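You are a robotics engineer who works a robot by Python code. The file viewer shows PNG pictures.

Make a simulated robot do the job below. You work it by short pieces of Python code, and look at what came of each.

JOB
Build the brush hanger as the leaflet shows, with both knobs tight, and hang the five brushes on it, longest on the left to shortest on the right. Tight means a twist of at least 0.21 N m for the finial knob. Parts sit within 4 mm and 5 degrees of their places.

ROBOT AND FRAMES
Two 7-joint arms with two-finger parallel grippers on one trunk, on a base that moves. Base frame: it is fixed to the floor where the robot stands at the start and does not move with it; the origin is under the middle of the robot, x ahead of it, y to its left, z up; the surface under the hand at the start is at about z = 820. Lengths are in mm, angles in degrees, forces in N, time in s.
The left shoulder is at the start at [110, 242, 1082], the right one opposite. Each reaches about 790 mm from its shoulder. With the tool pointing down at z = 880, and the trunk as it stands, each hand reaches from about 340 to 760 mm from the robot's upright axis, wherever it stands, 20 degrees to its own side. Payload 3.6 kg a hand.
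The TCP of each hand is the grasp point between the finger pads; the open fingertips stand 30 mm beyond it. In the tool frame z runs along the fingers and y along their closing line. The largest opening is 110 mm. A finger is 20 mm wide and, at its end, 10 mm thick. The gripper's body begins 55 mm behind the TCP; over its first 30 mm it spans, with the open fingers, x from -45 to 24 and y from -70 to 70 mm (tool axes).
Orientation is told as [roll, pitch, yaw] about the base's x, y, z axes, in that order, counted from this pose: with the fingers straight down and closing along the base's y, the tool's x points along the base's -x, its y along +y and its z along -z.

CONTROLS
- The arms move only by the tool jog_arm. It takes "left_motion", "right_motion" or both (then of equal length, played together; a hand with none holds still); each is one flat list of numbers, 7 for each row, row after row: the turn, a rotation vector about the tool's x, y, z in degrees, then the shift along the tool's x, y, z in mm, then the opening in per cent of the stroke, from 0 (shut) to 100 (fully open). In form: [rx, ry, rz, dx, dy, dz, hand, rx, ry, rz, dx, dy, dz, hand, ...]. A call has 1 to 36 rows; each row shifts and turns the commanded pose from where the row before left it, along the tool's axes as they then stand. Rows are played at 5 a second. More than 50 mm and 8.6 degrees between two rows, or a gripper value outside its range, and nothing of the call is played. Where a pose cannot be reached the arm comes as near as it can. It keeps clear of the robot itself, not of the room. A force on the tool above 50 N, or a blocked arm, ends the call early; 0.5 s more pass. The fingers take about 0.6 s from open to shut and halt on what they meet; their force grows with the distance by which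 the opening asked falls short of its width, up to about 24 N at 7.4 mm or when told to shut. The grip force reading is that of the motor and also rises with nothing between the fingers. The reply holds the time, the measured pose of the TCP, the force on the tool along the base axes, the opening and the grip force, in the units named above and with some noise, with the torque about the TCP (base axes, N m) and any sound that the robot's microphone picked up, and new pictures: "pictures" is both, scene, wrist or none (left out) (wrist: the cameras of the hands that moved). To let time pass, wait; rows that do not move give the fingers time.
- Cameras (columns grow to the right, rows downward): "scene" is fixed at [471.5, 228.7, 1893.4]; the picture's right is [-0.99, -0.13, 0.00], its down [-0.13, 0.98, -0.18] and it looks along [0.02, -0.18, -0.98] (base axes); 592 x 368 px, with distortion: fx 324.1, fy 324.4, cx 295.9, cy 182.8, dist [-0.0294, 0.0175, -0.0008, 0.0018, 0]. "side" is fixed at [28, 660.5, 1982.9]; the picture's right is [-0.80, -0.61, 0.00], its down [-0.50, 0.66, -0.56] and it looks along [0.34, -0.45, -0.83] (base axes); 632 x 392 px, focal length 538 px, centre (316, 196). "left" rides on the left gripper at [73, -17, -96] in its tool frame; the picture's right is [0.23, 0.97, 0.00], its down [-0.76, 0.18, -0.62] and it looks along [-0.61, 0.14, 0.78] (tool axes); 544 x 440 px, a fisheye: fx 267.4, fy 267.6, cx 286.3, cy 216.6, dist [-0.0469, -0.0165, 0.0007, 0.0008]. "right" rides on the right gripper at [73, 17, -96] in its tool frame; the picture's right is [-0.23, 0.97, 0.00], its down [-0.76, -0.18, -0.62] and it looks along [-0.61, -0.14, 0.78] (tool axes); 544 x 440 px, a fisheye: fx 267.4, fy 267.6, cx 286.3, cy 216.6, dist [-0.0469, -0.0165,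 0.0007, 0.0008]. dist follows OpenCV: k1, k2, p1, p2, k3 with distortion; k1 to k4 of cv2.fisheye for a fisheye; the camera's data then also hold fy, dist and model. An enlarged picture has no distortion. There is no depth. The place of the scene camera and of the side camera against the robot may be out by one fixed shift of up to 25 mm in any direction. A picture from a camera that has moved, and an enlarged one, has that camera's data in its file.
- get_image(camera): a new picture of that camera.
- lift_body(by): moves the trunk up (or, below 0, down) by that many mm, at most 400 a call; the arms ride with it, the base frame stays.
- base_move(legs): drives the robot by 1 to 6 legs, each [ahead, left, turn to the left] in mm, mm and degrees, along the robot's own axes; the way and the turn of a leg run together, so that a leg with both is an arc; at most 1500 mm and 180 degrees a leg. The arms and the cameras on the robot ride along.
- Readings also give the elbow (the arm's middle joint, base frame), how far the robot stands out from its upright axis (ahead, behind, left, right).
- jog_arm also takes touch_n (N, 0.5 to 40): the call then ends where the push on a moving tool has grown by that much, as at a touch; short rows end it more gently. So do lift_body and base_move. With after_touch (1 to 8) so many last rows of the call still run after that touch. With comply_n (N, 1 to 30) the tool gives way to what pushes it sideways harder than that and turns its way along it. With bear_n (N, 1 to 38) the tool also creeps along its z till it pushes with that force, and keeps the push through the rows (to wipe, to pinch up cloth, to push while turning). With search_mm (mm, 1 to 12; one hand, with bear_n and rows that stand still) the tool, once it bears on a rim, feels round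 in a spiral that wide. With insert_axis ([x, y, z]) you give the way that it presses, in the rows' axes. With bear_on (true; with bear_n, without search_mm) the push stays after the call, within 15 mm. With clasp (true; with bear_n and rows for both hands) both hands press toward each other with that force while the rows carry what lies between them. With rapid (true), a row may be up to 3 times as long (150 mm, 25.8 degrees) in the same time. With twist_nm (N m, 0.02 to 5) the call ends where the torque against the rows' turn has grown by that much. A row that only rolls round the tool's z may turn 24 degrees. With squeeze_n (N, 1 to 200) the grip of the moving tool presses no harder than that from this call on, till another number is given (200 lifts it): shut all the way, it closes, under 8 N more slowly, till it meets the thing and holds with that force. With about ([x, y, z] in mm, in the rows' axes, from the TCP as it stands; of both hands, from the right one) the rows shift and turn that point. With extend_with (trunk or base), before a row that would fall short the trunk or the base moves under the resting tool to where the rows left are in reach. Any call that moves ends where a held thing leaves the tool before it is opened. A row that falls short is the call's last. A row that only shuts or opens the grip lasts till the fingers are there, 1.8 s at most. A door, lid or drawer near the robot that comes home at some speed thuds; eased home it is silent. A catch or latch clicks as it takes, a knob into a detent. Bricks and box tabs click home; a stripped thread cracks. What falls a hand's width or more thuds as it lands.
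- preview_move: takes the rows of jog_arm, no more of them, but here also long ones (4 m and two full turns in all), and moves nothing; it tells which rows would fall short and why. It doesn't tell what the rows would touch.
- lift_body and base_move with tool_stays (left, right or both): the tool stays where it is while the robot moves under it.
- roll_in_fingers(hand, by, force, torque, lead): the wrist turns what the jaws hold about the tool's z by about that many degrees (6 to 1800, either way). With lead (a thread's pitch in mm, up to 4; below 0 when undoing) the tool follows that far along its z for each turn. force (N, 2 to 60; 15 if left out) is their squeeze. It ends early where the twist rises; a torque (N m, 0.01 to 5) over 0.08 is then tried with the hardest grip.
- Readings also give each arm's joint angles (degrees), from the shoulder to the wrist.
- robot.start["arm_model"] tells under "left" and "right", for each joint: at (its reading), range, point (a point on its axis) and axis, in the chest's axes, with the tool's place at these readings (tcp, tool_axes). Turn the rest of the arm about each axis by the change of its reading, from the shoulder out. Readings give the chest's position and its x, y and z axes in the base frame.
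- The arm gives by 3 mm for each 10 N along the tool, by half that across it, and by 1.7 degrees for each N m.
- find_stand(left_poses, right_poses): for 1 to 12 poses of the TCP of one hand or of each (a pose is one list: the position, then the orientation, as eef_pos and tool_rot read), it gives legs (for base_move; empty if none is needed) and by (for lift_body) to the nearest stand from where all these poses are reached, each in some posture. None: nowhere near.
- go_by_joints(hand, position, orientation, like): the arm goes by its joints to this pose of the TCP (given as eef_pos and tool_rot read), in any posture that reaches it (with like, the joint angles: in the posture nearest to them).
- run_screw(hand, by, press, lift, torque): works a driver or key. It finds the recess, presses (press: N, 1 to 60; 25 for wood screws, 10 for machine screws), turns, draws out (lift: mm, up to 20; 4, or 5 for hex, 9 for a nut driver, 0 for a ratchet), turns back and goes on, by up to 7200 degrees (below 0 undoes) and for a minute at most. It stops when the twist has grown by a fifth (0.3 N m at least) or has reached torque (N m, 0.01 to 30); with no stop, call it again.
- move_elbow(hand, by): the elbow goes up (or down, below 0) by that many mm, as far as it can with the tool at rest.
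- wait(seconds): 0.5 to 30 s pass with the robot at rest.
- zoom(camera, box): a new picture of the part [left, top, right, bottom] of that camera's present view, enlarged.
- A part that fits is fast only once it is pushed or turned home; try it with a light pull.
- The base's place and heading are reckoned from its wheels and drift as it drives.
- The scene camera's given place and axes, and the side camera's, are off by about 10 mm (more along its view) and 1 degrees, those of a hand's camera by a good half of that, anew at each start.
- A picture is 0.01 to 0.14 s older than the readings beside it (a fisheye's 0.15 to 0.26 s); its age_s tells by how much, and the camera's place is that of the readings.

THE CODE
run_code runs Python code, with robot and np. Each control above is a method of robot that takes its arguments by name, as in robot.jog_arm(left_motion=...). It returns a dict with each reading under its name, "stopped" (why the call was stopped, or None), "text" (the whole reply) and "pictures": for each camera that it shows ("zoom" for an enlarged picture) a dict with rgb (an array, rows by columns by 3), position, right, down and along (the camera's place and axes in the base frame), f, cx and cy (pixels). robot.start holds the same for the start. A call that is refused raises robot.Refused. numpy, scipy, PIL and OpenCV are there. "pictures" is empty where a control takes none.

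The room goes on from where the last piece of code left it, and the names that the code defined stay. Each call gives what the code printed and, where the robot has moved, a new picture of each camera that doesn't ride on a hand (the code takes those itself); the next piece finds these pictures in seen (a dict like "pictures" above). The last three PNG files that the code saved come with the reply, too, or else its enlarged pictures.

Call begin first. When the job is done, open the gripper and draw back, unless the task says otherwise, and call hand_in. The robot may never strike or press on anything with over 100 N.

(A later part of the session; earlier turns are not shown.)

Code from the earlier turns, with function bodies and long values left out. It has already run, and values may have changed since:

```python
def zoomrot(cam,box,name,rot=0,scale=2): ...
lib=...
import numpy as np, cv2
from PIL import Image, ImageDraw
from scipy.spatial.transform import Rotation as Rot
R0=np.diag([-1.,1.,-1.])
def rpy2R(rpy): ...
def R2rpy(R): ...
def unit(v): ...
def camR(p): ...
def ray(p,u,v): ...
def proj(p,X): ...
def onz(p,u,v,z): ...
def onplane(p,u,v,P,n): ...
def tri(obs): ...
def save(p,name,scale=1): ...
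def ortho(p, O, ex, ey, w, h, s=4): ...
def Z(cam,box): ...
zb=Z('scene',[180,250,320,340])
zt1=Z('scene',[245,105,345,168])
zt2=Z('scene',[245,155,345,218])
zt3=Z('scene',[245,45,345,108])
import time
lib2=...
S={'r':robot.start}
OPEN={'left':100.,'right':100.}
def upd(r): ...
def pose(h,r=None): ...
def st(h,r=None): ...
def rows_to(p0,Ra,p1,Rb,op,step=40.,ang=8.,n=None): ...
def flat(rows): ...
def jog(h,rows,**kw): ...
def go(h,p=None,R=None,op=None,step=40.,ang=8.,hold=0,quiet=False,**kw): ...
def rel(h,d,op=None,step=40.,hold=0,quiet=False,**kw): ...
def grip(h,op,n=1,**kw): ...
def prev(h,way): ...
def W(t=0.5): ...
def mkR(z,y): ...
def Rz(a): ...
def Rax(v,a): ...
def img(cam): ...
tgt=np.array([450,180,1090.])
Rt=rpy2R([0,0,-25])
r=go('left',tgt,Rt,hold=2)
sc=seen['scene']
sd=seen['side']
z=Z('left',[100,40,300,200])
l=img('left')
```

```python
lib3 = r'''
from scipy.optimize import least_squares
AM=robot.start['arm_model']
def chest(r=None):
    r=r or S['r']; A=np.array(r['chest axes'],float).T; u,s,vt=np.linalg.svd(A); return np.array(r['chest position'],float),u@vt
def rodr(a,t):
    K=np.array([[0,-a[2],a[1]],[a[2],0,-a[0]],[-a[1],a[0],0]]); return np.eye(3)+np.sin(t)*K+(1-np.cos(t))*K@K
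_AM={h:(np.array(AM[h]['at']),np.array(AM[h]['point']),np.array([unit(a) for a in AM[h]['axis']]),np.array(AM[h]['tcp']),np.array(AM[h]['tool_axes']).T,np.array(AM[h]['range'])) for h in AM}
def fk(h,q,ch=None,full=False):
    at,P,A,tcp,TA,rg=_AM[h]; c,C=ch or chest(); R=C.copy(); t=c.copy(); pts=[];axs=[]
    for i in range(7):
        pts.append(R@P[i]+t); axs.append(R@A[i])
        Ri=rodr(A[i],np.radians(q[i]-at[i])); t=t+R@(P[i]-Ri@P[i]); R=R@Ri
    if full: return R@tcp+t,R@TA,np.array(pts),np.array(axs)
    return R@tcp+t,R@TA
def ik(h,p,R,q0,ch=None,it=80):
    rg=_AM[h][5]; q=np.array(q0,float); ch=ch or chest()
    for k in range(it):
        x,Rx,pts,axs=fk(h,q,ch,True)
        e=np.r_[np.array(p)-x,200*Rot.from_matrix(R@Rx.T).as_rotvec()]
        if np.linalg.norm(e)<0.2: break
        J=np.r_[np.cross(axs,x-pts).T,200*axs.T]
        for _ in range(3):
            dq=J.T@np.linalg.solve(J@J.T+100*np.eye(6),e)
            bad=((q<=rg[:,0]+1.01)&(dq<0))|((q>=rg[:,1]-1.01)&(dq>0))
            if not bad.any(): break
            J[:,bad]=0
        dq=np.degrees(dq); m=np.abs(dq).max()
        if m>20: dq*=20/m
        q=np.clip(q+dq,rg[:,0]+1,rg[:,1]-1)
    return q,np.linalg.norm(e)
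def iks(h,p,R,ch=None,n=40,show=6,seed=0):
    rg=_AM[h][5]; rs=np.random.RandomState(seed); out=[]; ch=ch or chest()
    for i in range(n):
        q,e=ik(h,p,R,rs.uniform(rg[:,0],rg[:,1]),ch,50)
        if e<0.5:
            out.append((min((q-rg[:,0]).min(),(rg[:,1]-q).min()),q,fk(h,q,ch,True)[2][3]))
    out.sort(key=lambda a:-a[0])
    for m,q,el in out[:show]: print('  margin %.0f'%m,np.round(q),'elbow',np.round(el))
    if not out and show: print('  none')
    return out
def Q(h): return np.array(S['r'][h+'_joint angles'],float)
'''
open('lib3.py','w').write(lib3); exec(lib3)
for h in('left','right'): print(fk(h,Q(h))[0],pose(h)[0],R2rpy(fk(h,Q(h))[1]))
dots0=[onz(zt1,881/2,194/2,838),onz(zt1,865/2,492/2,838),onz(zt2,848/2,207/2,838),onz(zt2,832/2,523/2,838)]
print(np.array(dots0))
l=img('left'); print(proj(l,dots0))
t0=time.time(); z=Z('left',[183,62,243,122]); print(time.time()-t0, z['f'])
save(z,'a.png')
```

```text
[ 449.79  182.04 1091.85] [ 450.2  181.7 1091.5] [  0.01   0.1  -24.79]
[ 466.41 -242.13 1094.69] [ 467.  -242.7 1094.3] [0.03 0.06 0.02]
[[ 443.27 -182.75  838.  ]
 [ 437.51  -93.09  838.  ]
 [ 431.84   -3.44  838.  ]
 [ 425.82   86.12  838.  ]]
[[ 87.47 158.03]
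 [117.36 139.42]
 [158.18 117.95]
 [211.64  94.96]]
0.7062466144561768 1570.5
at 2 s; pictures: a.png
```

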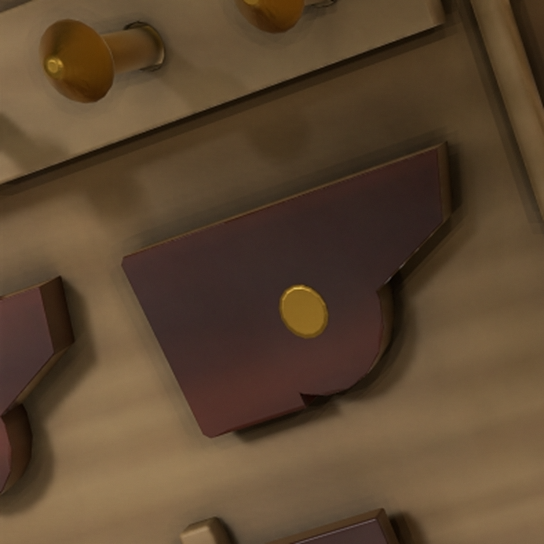

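```python
def zat(cam,X,half=30,base=None,cal=True):
    p=base or img(cam)
    if cal and 'C' in globals(): p=C(p,cam)
    u,v=proj(p,X)[0]; H,Wd=p['rgb'].shape[:2]
    u=np.clip(u,half,Wd-half); v=np.clip(v,half,H-half)
    z=Z(cam,[u-half,v-half,u+half,v+half])
    return C(z,cam) if (cal and 'C' in globals()) else z
def finddot(z,X,maxd=200):
    im=z['rgb'].astype(float); r,g,b=im[...,0],im[...,1],im[...,2]
    m=((g-b)>0.3*r)&(g>0.6*r)&(r>70)&(b<0.5*r)
    m=cv2.morphologyEx(m.astype(np.uint8),cv2.MORPH_CLOSE,np.ones((5,5),np.uint8))
    n,lab,stt,cen=cv2.connectedComponentsWithStats(m); uv=proj(z,X)[0]; best=None
    for i in range(1,n):
        if stt[i,4]<150: continue
        mi=(lab==i).astype(np.uint8); ring=(cv2.dilate(mi,np.ones((15,15),np.uint8))-cv2.dilate(mi,np.ones((7,7),np.uint8)))>0
        frac=np.mean((g[ring]-b[ring])<0.14*r[ring])
        if frac<0.9: continue
        cs=cv2.findContours(mi,cv2.RETR_EXTERNAL,cv2.CHAIN_APPROX_NONE)[0][0]
        el=cv2.fitEllipse(cs); 
        if abs(np.pi/4*el[1][0]*el[1][1]/cv2.contourArea(cs)-1)>0.05: continue
        d=np.hypot(*(np.array(el[0])-uv))
        if d<maxd and(best is None or d<best[0]): best=(d,el[0])
    return None if best is None else best[1]
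print(finddot(z,dots0[3]))
views=[([450,60,1000],[0,0,-25]),([500,60,960],[0,0,0]),([480,40,960],[0,0,-60]),([470,0,960],[0,0,-95]),([470,60,980],[-20,0,-90]),([520,40,980],[0,15,-30]),([500,20,960],[0,0,40]),([440,80,960],[0,-15,10])]
q=Q('left')
for p,o in views:
    q,e=ik('left',p,rpy2R(o),q); print(p,o,np.round(q),round(e,1))
prev('left',[(p,rpy2R(o)) for p,o in views]);
```

```text
(303.09466552734375, 310.9580993652344)
[450, 60, 1000] [0, 0, -25] [ 121.   24.  -89.  108.  144. -113.   97.] 0.0
[500, 60, 960] [0, 0, 0] [ 118.   22.  -95.   99.  137. -107.  110.] 0.1
[480, 40, 960] [0, 0, -60] [ 109.   19.  -83.  101.  137. -120.   63.] 0.0
[470, 0, 960] [0, 0, -95] [ 104.   12.  -77.   98.  138. -129.   37.] 0.0
[470, 60, 980] [-20, 0, -90] [ 109.   19.  -82.   89.  163. -134.   34.] 0.0
[520, 40, 980] [0, 15, -30] [ 122.    9. -102.   75.  160. -123.   76.] 0.0
[500, 20, 960] [0, 0, 40] [ 134.   11. -115.   94.  144.  -86.  136.] 0.1
[440, 80, 960] [0, -15, 10] [ 140.   23. -114.  124.  122.  -83.  128.] 0.0
every row is in reach
at 2 s; pictures: scene, side
```

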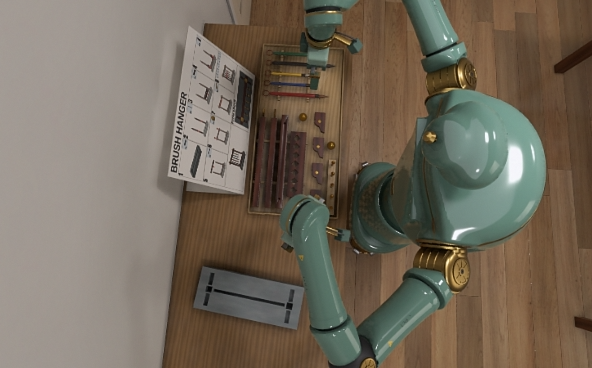

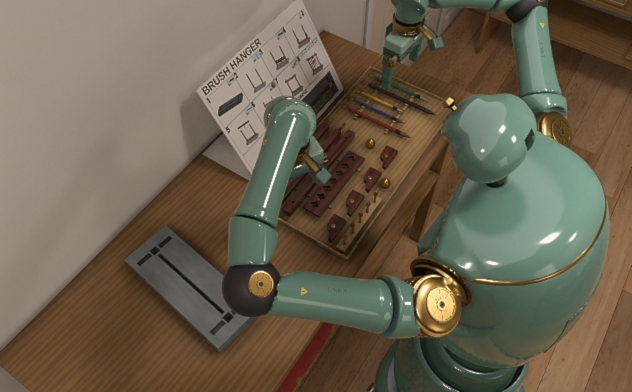

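```python
OBS={'left':[],'right':[]}; FULL={'left':[],'right':[]}
def collect(h,dots):
    b=img(h); FULL[h].append(b); n=[]
    for i,X in enumerate(dots):
        u,v=proj(b,X)[0]
        if not(40<u<504 and 15<v<300) or np.hypot(u-286,v-216)>235: continue
        z=zat(h,X,35,b,cal=False); d=finddot(z,X)
        if d is not None: OBS[h].append((i,{k:v for k,v in z.items() if k!='rgb'},d,len(FULL[h])-1)); n.append(i)
    print('found',n)
collect('left',dots0)
for p,o in views:
    r=go('left',p,rpy2R(o),hold=3,quiet=True)
    if r['stopped']: break
    collect('left',dots0)
st('left')
def tile(ps,name,cols=3,scale=1):
    ims=[(p['rgb'] if isinstance(p,dict) else p) for p in ps]; H=max(i.shape[0] for i in ims);Wd=max(i.shape[1] for i in ims)
    out=np.zeros((H*((len(ims)+cols-1)//cols),Wd*cols,3),np.uint8)
    for k,i in enumerate(ims): out[H*(k//cols):H*(k//cols)+i.shape[0],Wd*(k%cols):Wd*(k%cols)+i.shape[1]]=i
    save(out,name,scale)
tile(FULL['left'],'a.png')
```

```text
found [0, 1, 2, 3]
found [0, 1, 2, 3]
found [1, 2, 3]
found [2, 3]
found [1, 2, 3]
found [1, 2]
found [0, 1, 2, 3]
found [2, 3]
found [2, 3]
left t 17.3 pos [441.0, 82.4, 960.2] rot [-0.1, -15.0, 10.1] F [-0.2, 0.3, -0.2] M [-0.02, 0.0, 0.01] open 110.0 grip 0.0 stopped: None
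    left joints allow a turn about the tool's z of: [340.0, -80.0]
at 17 s; pictures: scene, side, a.png
```

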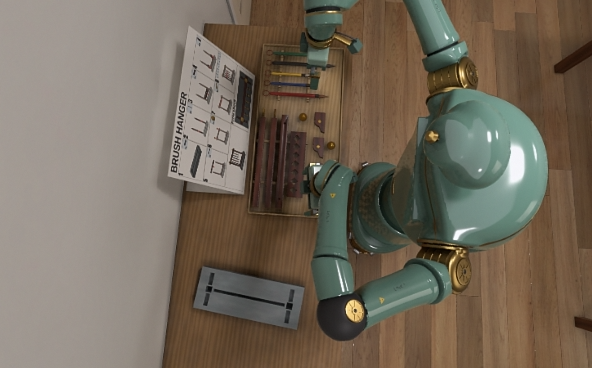

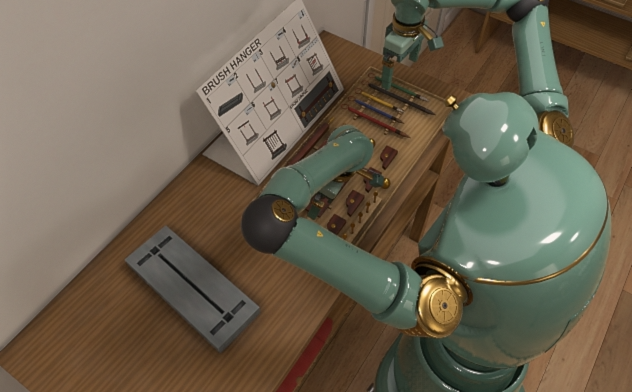

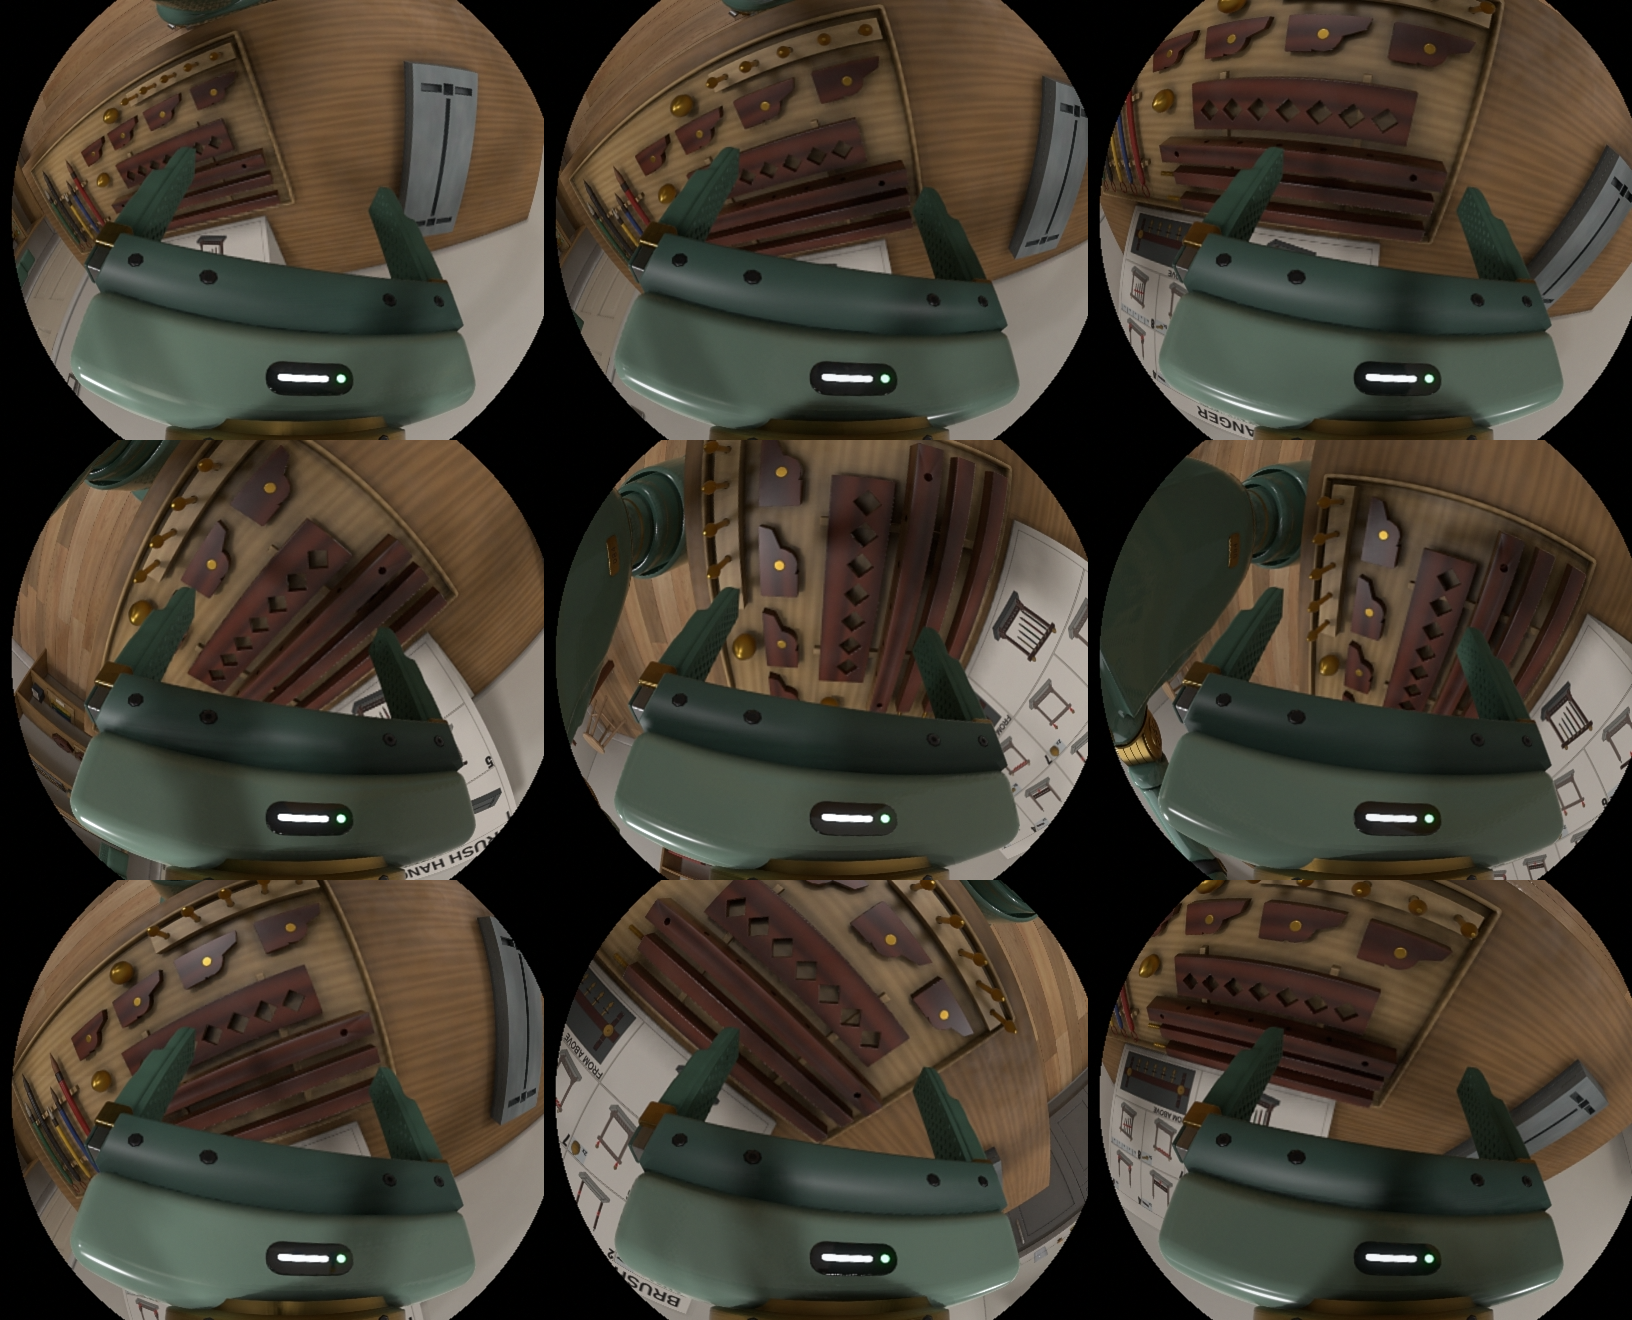

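```python
go('left',[480,380,1000],rpy2R([0,0,0]),hold=2)
viewsR=[([480,-150,1000],[0,0,15]),([500,-130,960],[0,0,-10]),([480,-120,960],[0,0,55]),([470,-90,960],[0,0,95]),([470,-150,980],[20,0,90]),([520,-120,980],[0,15,30]),([490,-100,960],[0,0,-40]),([430,-150,960],[0,-15,-5]),([450,-60,950],[-15,0,10])]
r=prev('right',[(p,rpy2R(o)) for p,o in viewsR])
```

```text
left t 19.8 pos [478.3, 379.5, 995.8] rot [-0.1, 0.2, 0.0] F [0.0, -0.4, -0.1] M [-0.01, -0.01, -0.01] open 110.0 grip 0.0 stopped: None
    left joints allow a turn about the tool's z of: [280.0, -110.0]
right hand would fall short: row 7, 8, 9, 10, 11, 12, 13, 14, 15, 16, 17, 18 (row 7: joint 7 at its end (1 is at the shoulder); short by 2.0 mm and 3.0 degrees; another posture of the arm reaches the last pose; with extend_with the robot looks for a place from which the rows are in reach)
at 20 s; pictures: scene, side
```

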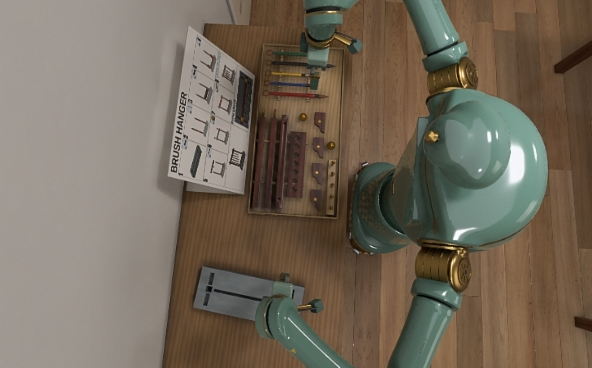

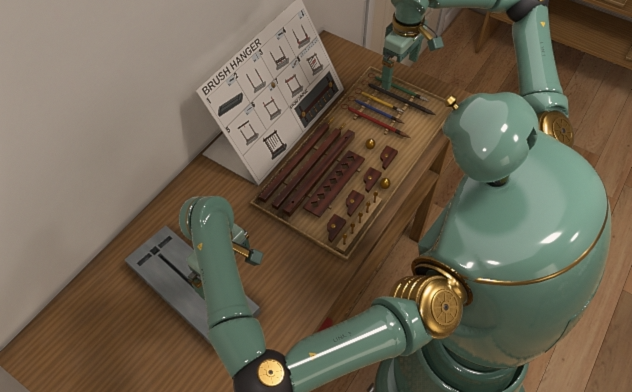

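```python
viewsR=[([480,-150,1000],[0,0,0]),([500,-130,960],[0,0,-20]),([490,-100,960],[0,0,-55]),([470,-80,960],[0,0,-95]),([470,-40,980],[-15,0,-90]),([520,-120,980],[0,15,-30]),([430,-150,960],[0,-15,-10]),([450,-100,950],[20,0,-10]),([470,-200,1000],[0,0,-10])]
r=prev('right',[(p,rpy2R(o)) for p,o in viewsR])
if 'every row' in r['text']:
    collect('right',dots0)
    for p,o in viewsR:
        r=go('right',p,rpy2R(o),hold=3,quiet=True)
        if r['stopped']: break
        collect('right',dots0)
    st('right'); tile(FULL['right'],'a.png',4,0.8)
```

```text
every row is in reach
found [0, 1, 2]
found [0, 1, 2]
found [0, 1]
found [0, 1]
found [0, 1, 2]
found [0, 1]
found [0, 2]
found [0, 1, 2]
found [0, 1, 2, 3]
found [0, 1]
right t 34.4 pos [469.1, -196.8, 999.1] rot [-0.2, 0.5, -10.1] F [-0.1, -0.2, -0.2] M [0.0, 0.0, 0.03] open 110.0 grip 0.1 stopped: None
    right joints allow a turn about the tool's z of: [340.0, -30.0]
at 34 s; pictures: scene, side, a.png
```

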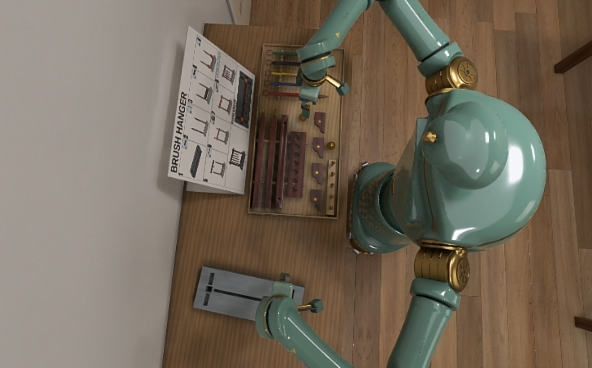

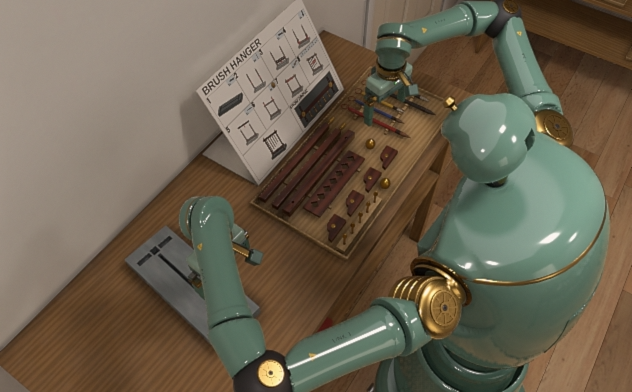

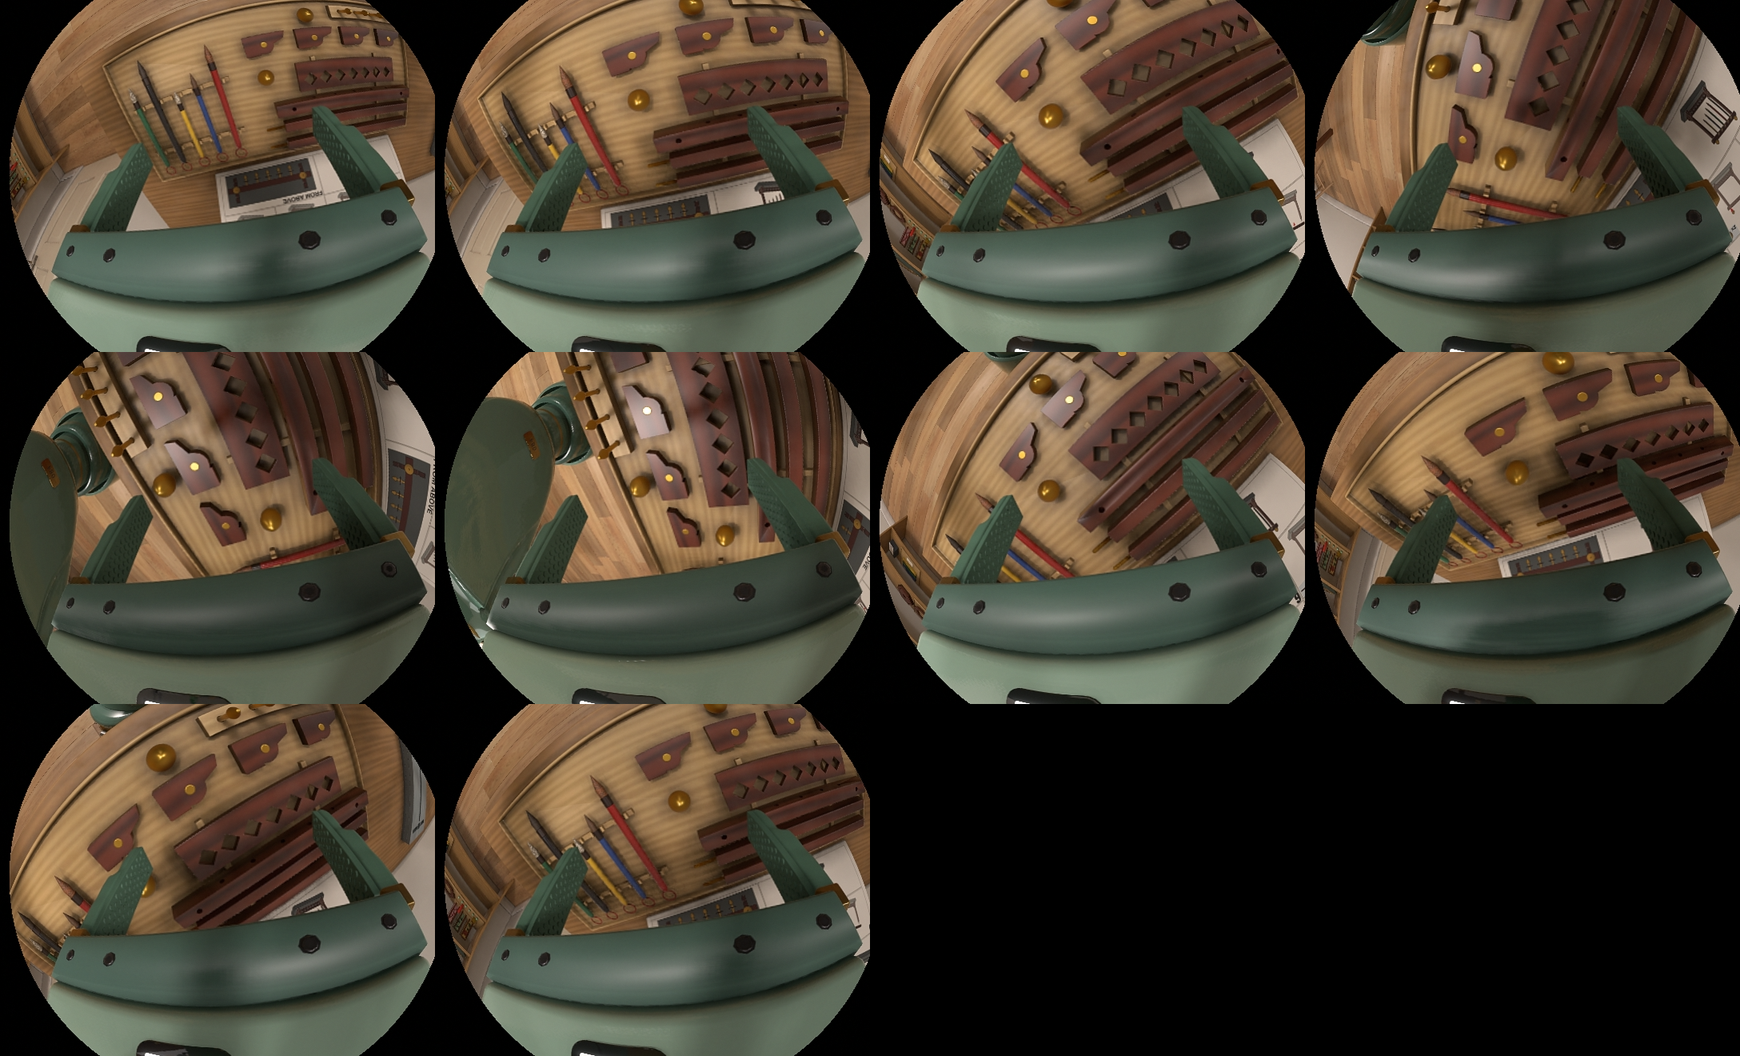

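```python
def corr(p,d):
    q=dict(p); M=camR(p); q['position']=np.array(p['position'])+M@d[:3]
    M2=M@Rot.from_rotvec(d[3:6],degrees=True).as_matrix(); q['right'],q['down'],q['along']=M2.T; return q
def resid(x,hs=('left','right')):
    D={'left':x[:6],'right':x[6:12]}; P=x[12:].reshape(-1,3); out=[]
    for h in hs:
        for i,p,uv,k in OBS[h]:
            o,d=ray(corr(p,D[h]),*uv); e=P[i]-o; out.append(e-d*(e@d))
    return np.r_[np.concatenate(out),x[:3]/50,x[3:6]/5,x[6:9]/50,x[9:12]/5]
x0=np.r_[np.zeros(12),np.ravel(dots0)]
for hs in (('left',),('right',),('left','right')):
    s=least_squares(resid,x0,args=(hs,),loss='soft_l1',f_scale=0.5); x=s.x
    e=resid(x,hs)[:-12].reshape(-1,3)
    print(hs,'L',x[:6],'R',x[6:12]);print(x[12:].reshape(-1,3)); print('res',np.linalg.norm(e,axis=1))
CAL={'left':x[:6].copy(),'right':x[6:12].copy()}; dots=x[12:].reshape(-1,3).copy()
```

```text
('left',) L [ 0.47  0.51 -8.22  0.08 -0.83  0.21] R [ 0.  0.  0.  0.  0. -0.]
[[ 433.64 -180.61  834.24]
 [ 428.35  -92.31  834.09]
 [ 422.99   -3.91  834.12]
 [ 417.48   84.26  834.5 ]]
res [0.52 0.22 0.14 0.31 0.91 0.98 1.1  0.95 0.66 0.72 0.57 0.2  0.23 0.12 0.13 0.08 0.11 0.21 0.19 0.26 0.29 0.56 0.37 0.59 0.28 0.34]
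('right',) L [0. 0. 0. 0. 0. 0.] R [-1.26  2.7  15.29  0.13  0.5   0.02]
[[ 435.1  -177.59  836.05]
 [ 429.05  -90.13  836.6 ]
 [ 422.6    -2.87  837.9 ]
 [ 416.43   81.67  841.56]]
res [0.89 0.57 0.44 0.18 0.23 0.58 0.65 0.38 1.7  1.2  0.13 0.3  0.66 0.94 0.55 0.87 0.76 0.21 0.14 0.48 0.63 0.2  0.47 0.   1.14 0.95]
('left', 'right') L [ 0.41  0.57 -7.97  0.01 -0.75  0.09] R [-1.03  2.16 15.98 -0.01  0.45 -0.05]
[[ 435.23 -177.64  836.82]
 [ 429.32  -90.59  836.68]
 [ 423.31   -3.24  836.62]
 [ 417.79   84.06  836.01]]
res [0.35 0.42 0.6  0.52 1.8  1.3  1.08 0.9  0.42 1.   0.68 0.41 0.13 0.24 0.28 0.36 0.26 0.83 0.34 0.23 0.88 0.81 0.78 0.75 0.83 0.76 1.53 0.8  0.49
 0.52 0.19 0.81 1.09 0.56 1.77 1.25 0.5  0.57 0.5  0.55 0.45 0.38 0.99 0.05 0.09 0.67 1.12 0.43 0.44 1.41 1.43 1.06]
at 34 s; pictures: none, as the robot has not moved
```

```python
for i,p,uv,k in OBS['left'][:11]: print(k,i,p['position'],np.round(p['along'],4).tolist(),p['f'],p['cx'],p['cy'],np.round(uv,1))
def corr(p,d):
    q=dict(p); M=camR(p); q['position']=np.array(p['position'])+M@d[:3]
    M2=M@Rot.from_rotvec(d[3:6],degrees=True).as_matrix(); q['right'],q['down'],q['along']=M2.T
    if len(d)>6:
        q['f']=p['f']*(1+d[6]/100)
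        if 'fy' in p: q['fy']=p['fy']*(1+d[6]/100)
    return q
def resid2(x,hs=('left','right')):
    D={'left':x[:7],'right':x[7:14]}; P=x[14:].reshape(-1,3); out=[]
    for h in hs:
        for i,p,uv,k in OBS[h]:
            o,d=ray(corr(p,D[h]),*uv); e=P[i]-o; out.append(e-d*(e@d))
    return np.r_[np.concatenate(out),x[:14]/50]
x0=np.r_[np.zeros(14),np.ravel(dots0)]
for hs in (('left',),('right',),('left','right')):
    s=least_squares(resid2,x0,args=(hs,)); x=s.x
    e=resid2(x,hs)[:-14].reshape(-1,3)
    print(hs,'L',x[:7],'R',x[7:14]);print(x[14:].reshape(-1,3)); print('rms',np.sqrt((e**2).sum(1).mean()))
for (i,p,uv,k),ee in zip(OBS['left']+OBS['right'],e): print(k,i,ee)
```

```text
0 0 [ 378.4  197.3 1186.3] [0.6077, -0.1252, -0.7843] 739.3 1080.0 526.6 [373.7 298.1]
0 1 [ 378.4  197.3 1186.3] [0.6077, -0.1252, -0.7843] 938.3 1071.6 649.6 [359.8 297.6]
0 2 [ 378.4  197.3 1186.3] [0.6077, -0.1252, -0.7843] 1195.1 991.1 830.0 [341.8 296.6]
0 3 [ 378.4  197.3 1186.3] [0.6077, -0.1252, -0.7843] 1351.1 729.2 1004.0 [313.1 295.3]
1 0 [ 376.3   77.4 1097.3] [0.6107, -0.1312, -0.7809] 907.1 1116.9 526.4 [362.2 282.4]
1 1 [ 376.3   77.4 1097.3] [0.6107, -0.1312, -0.7809] 1229.2 1038.1 714.7 [341.8 277.9]
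1 2 [ 376.3   77.4 1097.3] [0.6107, -0.1312, -0.7809] 1506.5 710.5 952.4 [306.5 270. ]
1 3 [ 376.3   77.4 1097.3] [0.6107, -0.1312, -0.7809] 1457.7 141.2 1095.5 [243.9 273.6]
2 1 [ 427.5   41.8 1054.4] [0.6076, 0.1424, -0.7813] 340.3 729.7 729.7 [462.5 397.2]
2 2 [ 427.5   41.8 1054.4] [0.6076, 0.1424, -0.7813] 917.5 553.0 1108.1 [330.2 315.6]
2 3 [ 427.5   41.8 1054.4] [0.6076, 0.1424, -0.7813] 1068.1 -29.1 1109.2 [241.8 295. ]
('left',) L [ 0.74  0.75 -8.84  0.12 -0.88  0.19  0.29] R [-0.  0. -0. -0. -0. -0. -0.]
[[ 433.7  -180.75  834.33]
 [ 428.4   -92.48  834.04]
 [ 423.01   -3.96  834.22]
 [ 417.49   84.25  834.64]]
rms 0.5087001010636808
('right',) L [0. 0. 0. 0. 0. 0. 0.] R [-1.99  3.28 13.26  0.33  0.71 -0.01  1.47]
[[ 435.45 -177.61  835.52]
 [ 429.03  -90.22  836.59]
 [ 422.3    -2.8   837.81]
 [ 252.9  -849.86 1798.4 ]]
rms 0.6744695762300918
('left', 'right') L [ 0.77  1.13 -8.8   0.14 -0.81  0.07  0.53] R [-0.86  1.62 17.4  -0.19  0.44 -0.12 -1.  ]
[[ 435.24 -177.83  836.63]
 [ 429.32  -90.62  836.59]
 [ 423.35   -3.35  836.45]
 [ 417.83   84.09  836.23]]
rms 0.7992556297442159
0 0 [ 0.18 -0.28  0.32]
0 1 [ 0.05 -0.42  0.35]
0 2 [-0.47 -0.5   0.22]
0 3 [-0.43 -0.31  0.05]
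1 0 [ 1.09  0.98 -0.69]
1 1 [ 0.61  0.92 -0.45]
1 2 [ 0.2   0.91 -0.25]
1 3 [0.23 0.88 0.05]
2 1 [-0.29  0.2  -0.12]
2 2 [-0.83  0.22 -0.05]
2 3 [-0.6   0.03  0.02]
3 2 [-0.49 -0.07  0.04]
3 3 [-0.09 -0.15  0.01]
4 1 [ 0.04  0.11 -0.09]
4 2 [-0.23  0.23 -0.04]
4 3 [-0.01  0.3   0.01]
5 1 [ 0.   -0.37  0.34]
5 2 [-0.57 -0.43  0.39]
6 0 [ 0.09  0.2  -0.19]
6 1 [-0.27  0.1  -0.01]
6 2 [-0.84 -0.06  0.17]
6 3 [-0.77 -0.25  0.13]
7 2 [0.22 0.53 0.07]
7 3 [0.56 0.47 0.18]
8 2 [ 0.73 -0.3   0.36]
8 3 [ 0.82 -0.21  0.25]
0 0 [-0.1   1.24  0.17]
0 1 [0.29 0.59 0.26]
0 2 [ 0.73 -0.22 -0.11]
1 0 [-0.46 -0.23  0.  ]
1 1 [-0.05 -0.17 -0.04]
1 2 [ 0.38 -0.64 -0.34]
2 0 [-0.82 -0.65  0.29]
2 1 [-0.67  0.13  0.05]
3 0 [ 1.14 -1.2   0.62]
3 1 [ 0.99 -0.78  0.01]
4 0 [ 0.12 -0.19  0.12]
4 1 [ 0.38 -0.48  0.06]
4 2 [ 0.52  0.25 -0.15]
5 0 [-0.17  0.73 -0.62]
5 1 [ 0.22  0.32 -0.24]
6 0 [ 0.49  0.26 -0.22]
6 2 [0.63 0.84 0.11]
7 0 [-0.05 -0.06 -0.  ]
7 1 [-0.    0.09  0.01]
7 2 [ 0.24 -0.36 -0.14]
8 0 [-0.19 -1.03  0.32]
8 1 [-0.24 -0.39 -0.09]
8 2 [-0.23 -0.42 -0.27]
8 3 [ 0.3  -0.77 -0.7 ]
9 0 [-1.31  0.22 -0.13]
9 1 [-1.04  0.15 -0.03]
at 34 s; pictures: none, as the robot has not moved
```

```python
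def C(p,cam): return corr(p,CAL[cam]) if cam in CAL else p
def T2W(h,X,r=None):
    p,R=pose(h,r); return np.array(X,float)@R.T+p
def W2T(h,X,r=None):
    p,R=pose(h,r); return (np.array(X,float)-p)@R
def draw(p,polys=(),pts=(),scale=2,col=(0,255,0)):
    im=cv2.resize(p['rgb'],None,fx=scale,fy=scale,interpolation=cv2.INTER_CUBIC)
    for P in polys:
        P=np.array(P,float); PP=np.concatenate([np.linspace(P[i],P[i+1],8) for i in range(len(P)-1)])
        uv=(proj(p,PP)+0.5)*scale-0.5
        cv2.polylines(im,[np.round(uv*16).astype(np.int32)],False,col,1,cv2.LINE_AA,4)
    for X in pts:
        u,v=(proj(p,X)[0]+0.5)*scale-0.5; cv2.drawMarker(im,(int(round(u)),int(round(v))),(255,0,0),cv2.MARKER_CROSS,14,1)
    return im
W(0.5)
ims=[]
for h in('left','right'):
    for sgn in(-1,1):
        z=zat(h,T2W(h,[0,sgn*58,15]),50)
        y=sgn*55
        poly=[T2W(h,[[10,y,-20],[10,y,30],[-10,y,30],[-10,y,-20]]),T2W(h,[[10,y,30],[10,y+sgn*10,30],[10,y+sgn*10,0]])]
        ims.append(draw(z,poly,scale=1.4))
tile(ims,'a.png',2)
```

```text
at 35 s; pictures: scene, side, a.png
```

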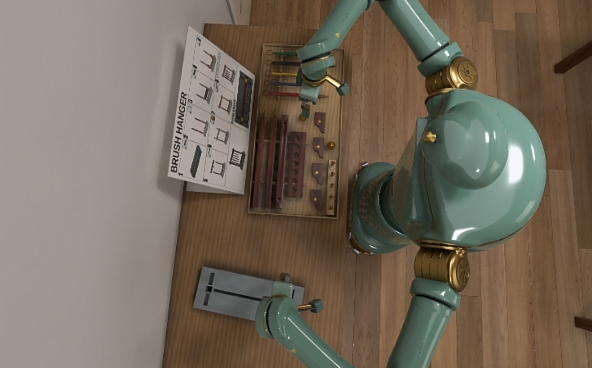

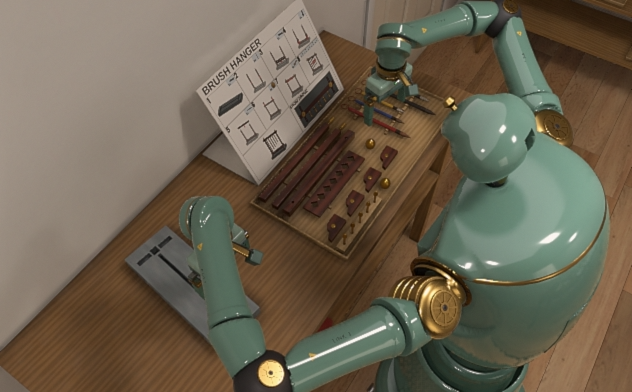

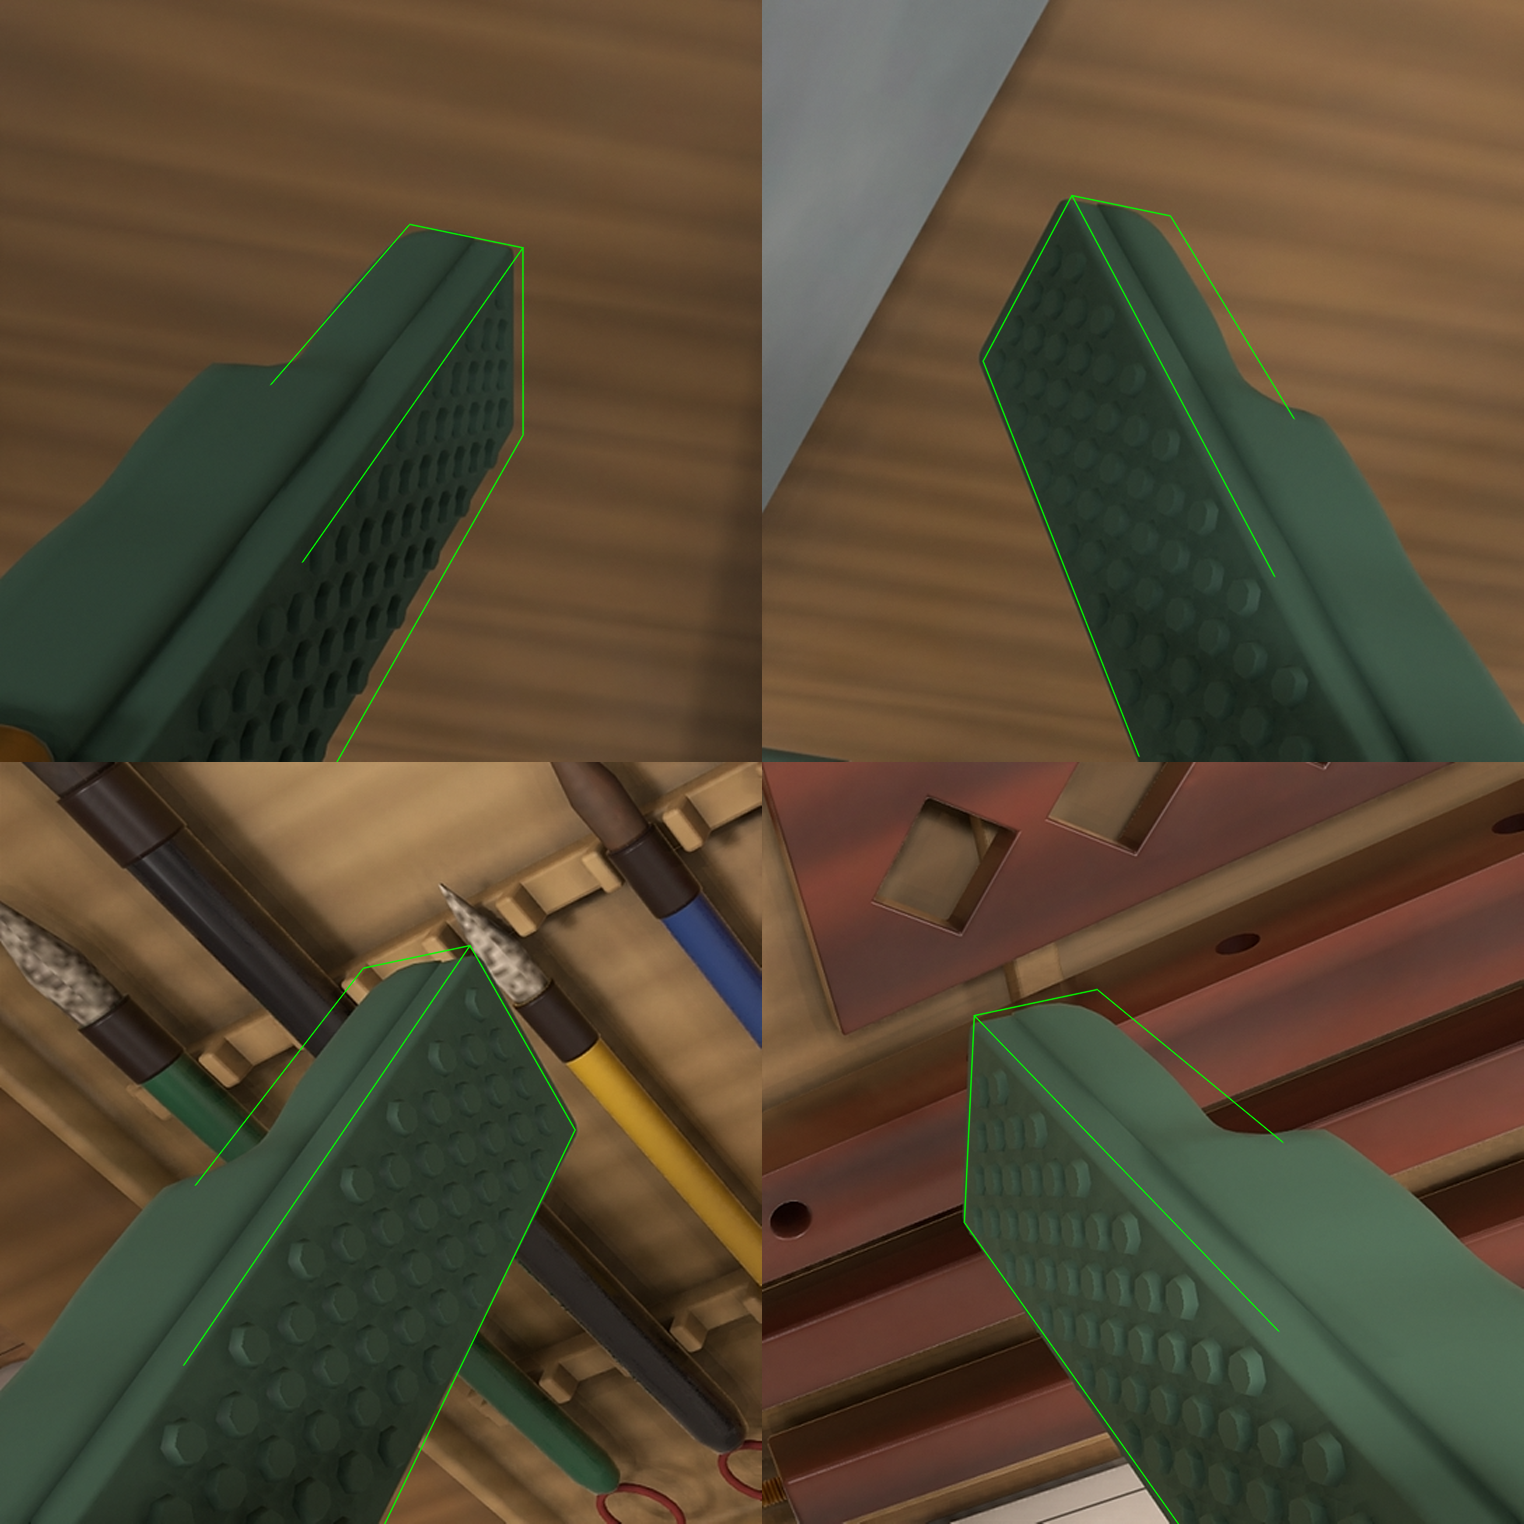

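```python
FO=[]
px={('left',-1):[(513,248),(513,428)],('left',1):[(302,196),(216,358)],('right',-1):[(468,188),(577,368)],('right',1):[(213,254),(202,460)]}
for h in('left','right'):
    b=img(h)
    for sgn in(-1,1):
        u,v=proj(C(b,h),T2W(h,[0,sgn*58,15]))[0]; z=Z(h,[u-50,v-50,u+50,v+50])
        for (a,c),xx in zip(px[h,sgn],(10,-10)):
            FO.append((h,z,((a+.5)/1.4-.5,(c+.5)/1.4-.5),T2W(h,[xx,sgn*55,30])))
def resid3(x):
    D={'left':x[:6],'right':x[6:12]}; out=[resid(x)]
    for h,z,uv,X in FO:
        o,d=ray(corr(z,D[h]),*uv); e=X-o; out.append(3*(e-d*(e@d)))
    return np.concatenate(out)
s=least_squares(resid3,np.r_[CAL['left'],CAL['right'],dots.ravel()]); x=s.x
print(x[:6],x[6:12]); print(x[12:].reshape(-1,3)); print(np.linalg.norm(resid3(x)[-24:].reshape(-1,3),axis=1)/3, np.sqrt((resid(x)[:-12]**2).mean()*3))
CAL={'left':x[:6].copy(),'right':x[6:12].copy()}; dots=x[12:].reshape(-1,3).copy()
def goto(h,p=None,R=None,op=None,tol=0.4,**kw):
    p0,Ra=pose(h); p=p0 if p is None else np.array(p,float); R=Ra if R is None else R
    r=go(h,p,R,op,quiet=True,hold=1,**kw)
    for i in range(3):
        if r['stopped']: break
        p1,R1=pose(h); e=np.linalg.norm(p1-p); a=np.degrees(Rot.from_matrix(R1.T@R).magnitude())
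        if (e<tol and a<0.25) or e>15 or a>5: break
        r=go(h,p,R,quiet=True,hold=2,**kw)
    st(h); return r
goto('left',[520,420,930],rpy2R([0,0,0]))
Lb1=C(img('left'),'left'); a1=zat('left',[458,425,845],75); 
goto('left',[640,420,930],rpy2R([0,0,0]))
Lb2=C(img('left'),'left'); a2=zat('left',[712,410,845],75); 
tile([Lb1,a1,Lb2,a2],'a.png',2,1.5)
```

```text
[ 1.29  1.06 -7.55  0.14 -0.81  0.  ] [-1.23  1.92 15.99 -0.06  0.51 -0.  ]
[[ 435.34 -177.62  836.6 ]
 [ 429.47  -90.49  836.49]
 [ 423.48   -3.08  836.39]
 [ 417.88   84.32  836.16]]
[0.38 0.4  0.23 0.25 0.29 0.22 0.05 0.09] 0.8319149595566689
left t 38.1 pos [521.9, 420.4, 929.3] rot [-0.3, 0.2, 0.1] F [0.3, 0.6, -0.1] M [0.0, 0.0, 0.01] open 110.0 grip 0.1 stopped: None
    left joints allow a turn about the tool's z of: [240.0, -120.0]
left t 41.6 pos [641.0, 419.3, 928.3] rot [-0.3, 0.1, -0.1] F [-0.3, -0.4, 0.8] M [0.01, 0.02, -0.04] open 110.0 grip 0.1 stopped: None
    left joints allow a turn about the tool's z of: [230.0, -140.0]
at 42 s; pictures: scene, side, a.png
```

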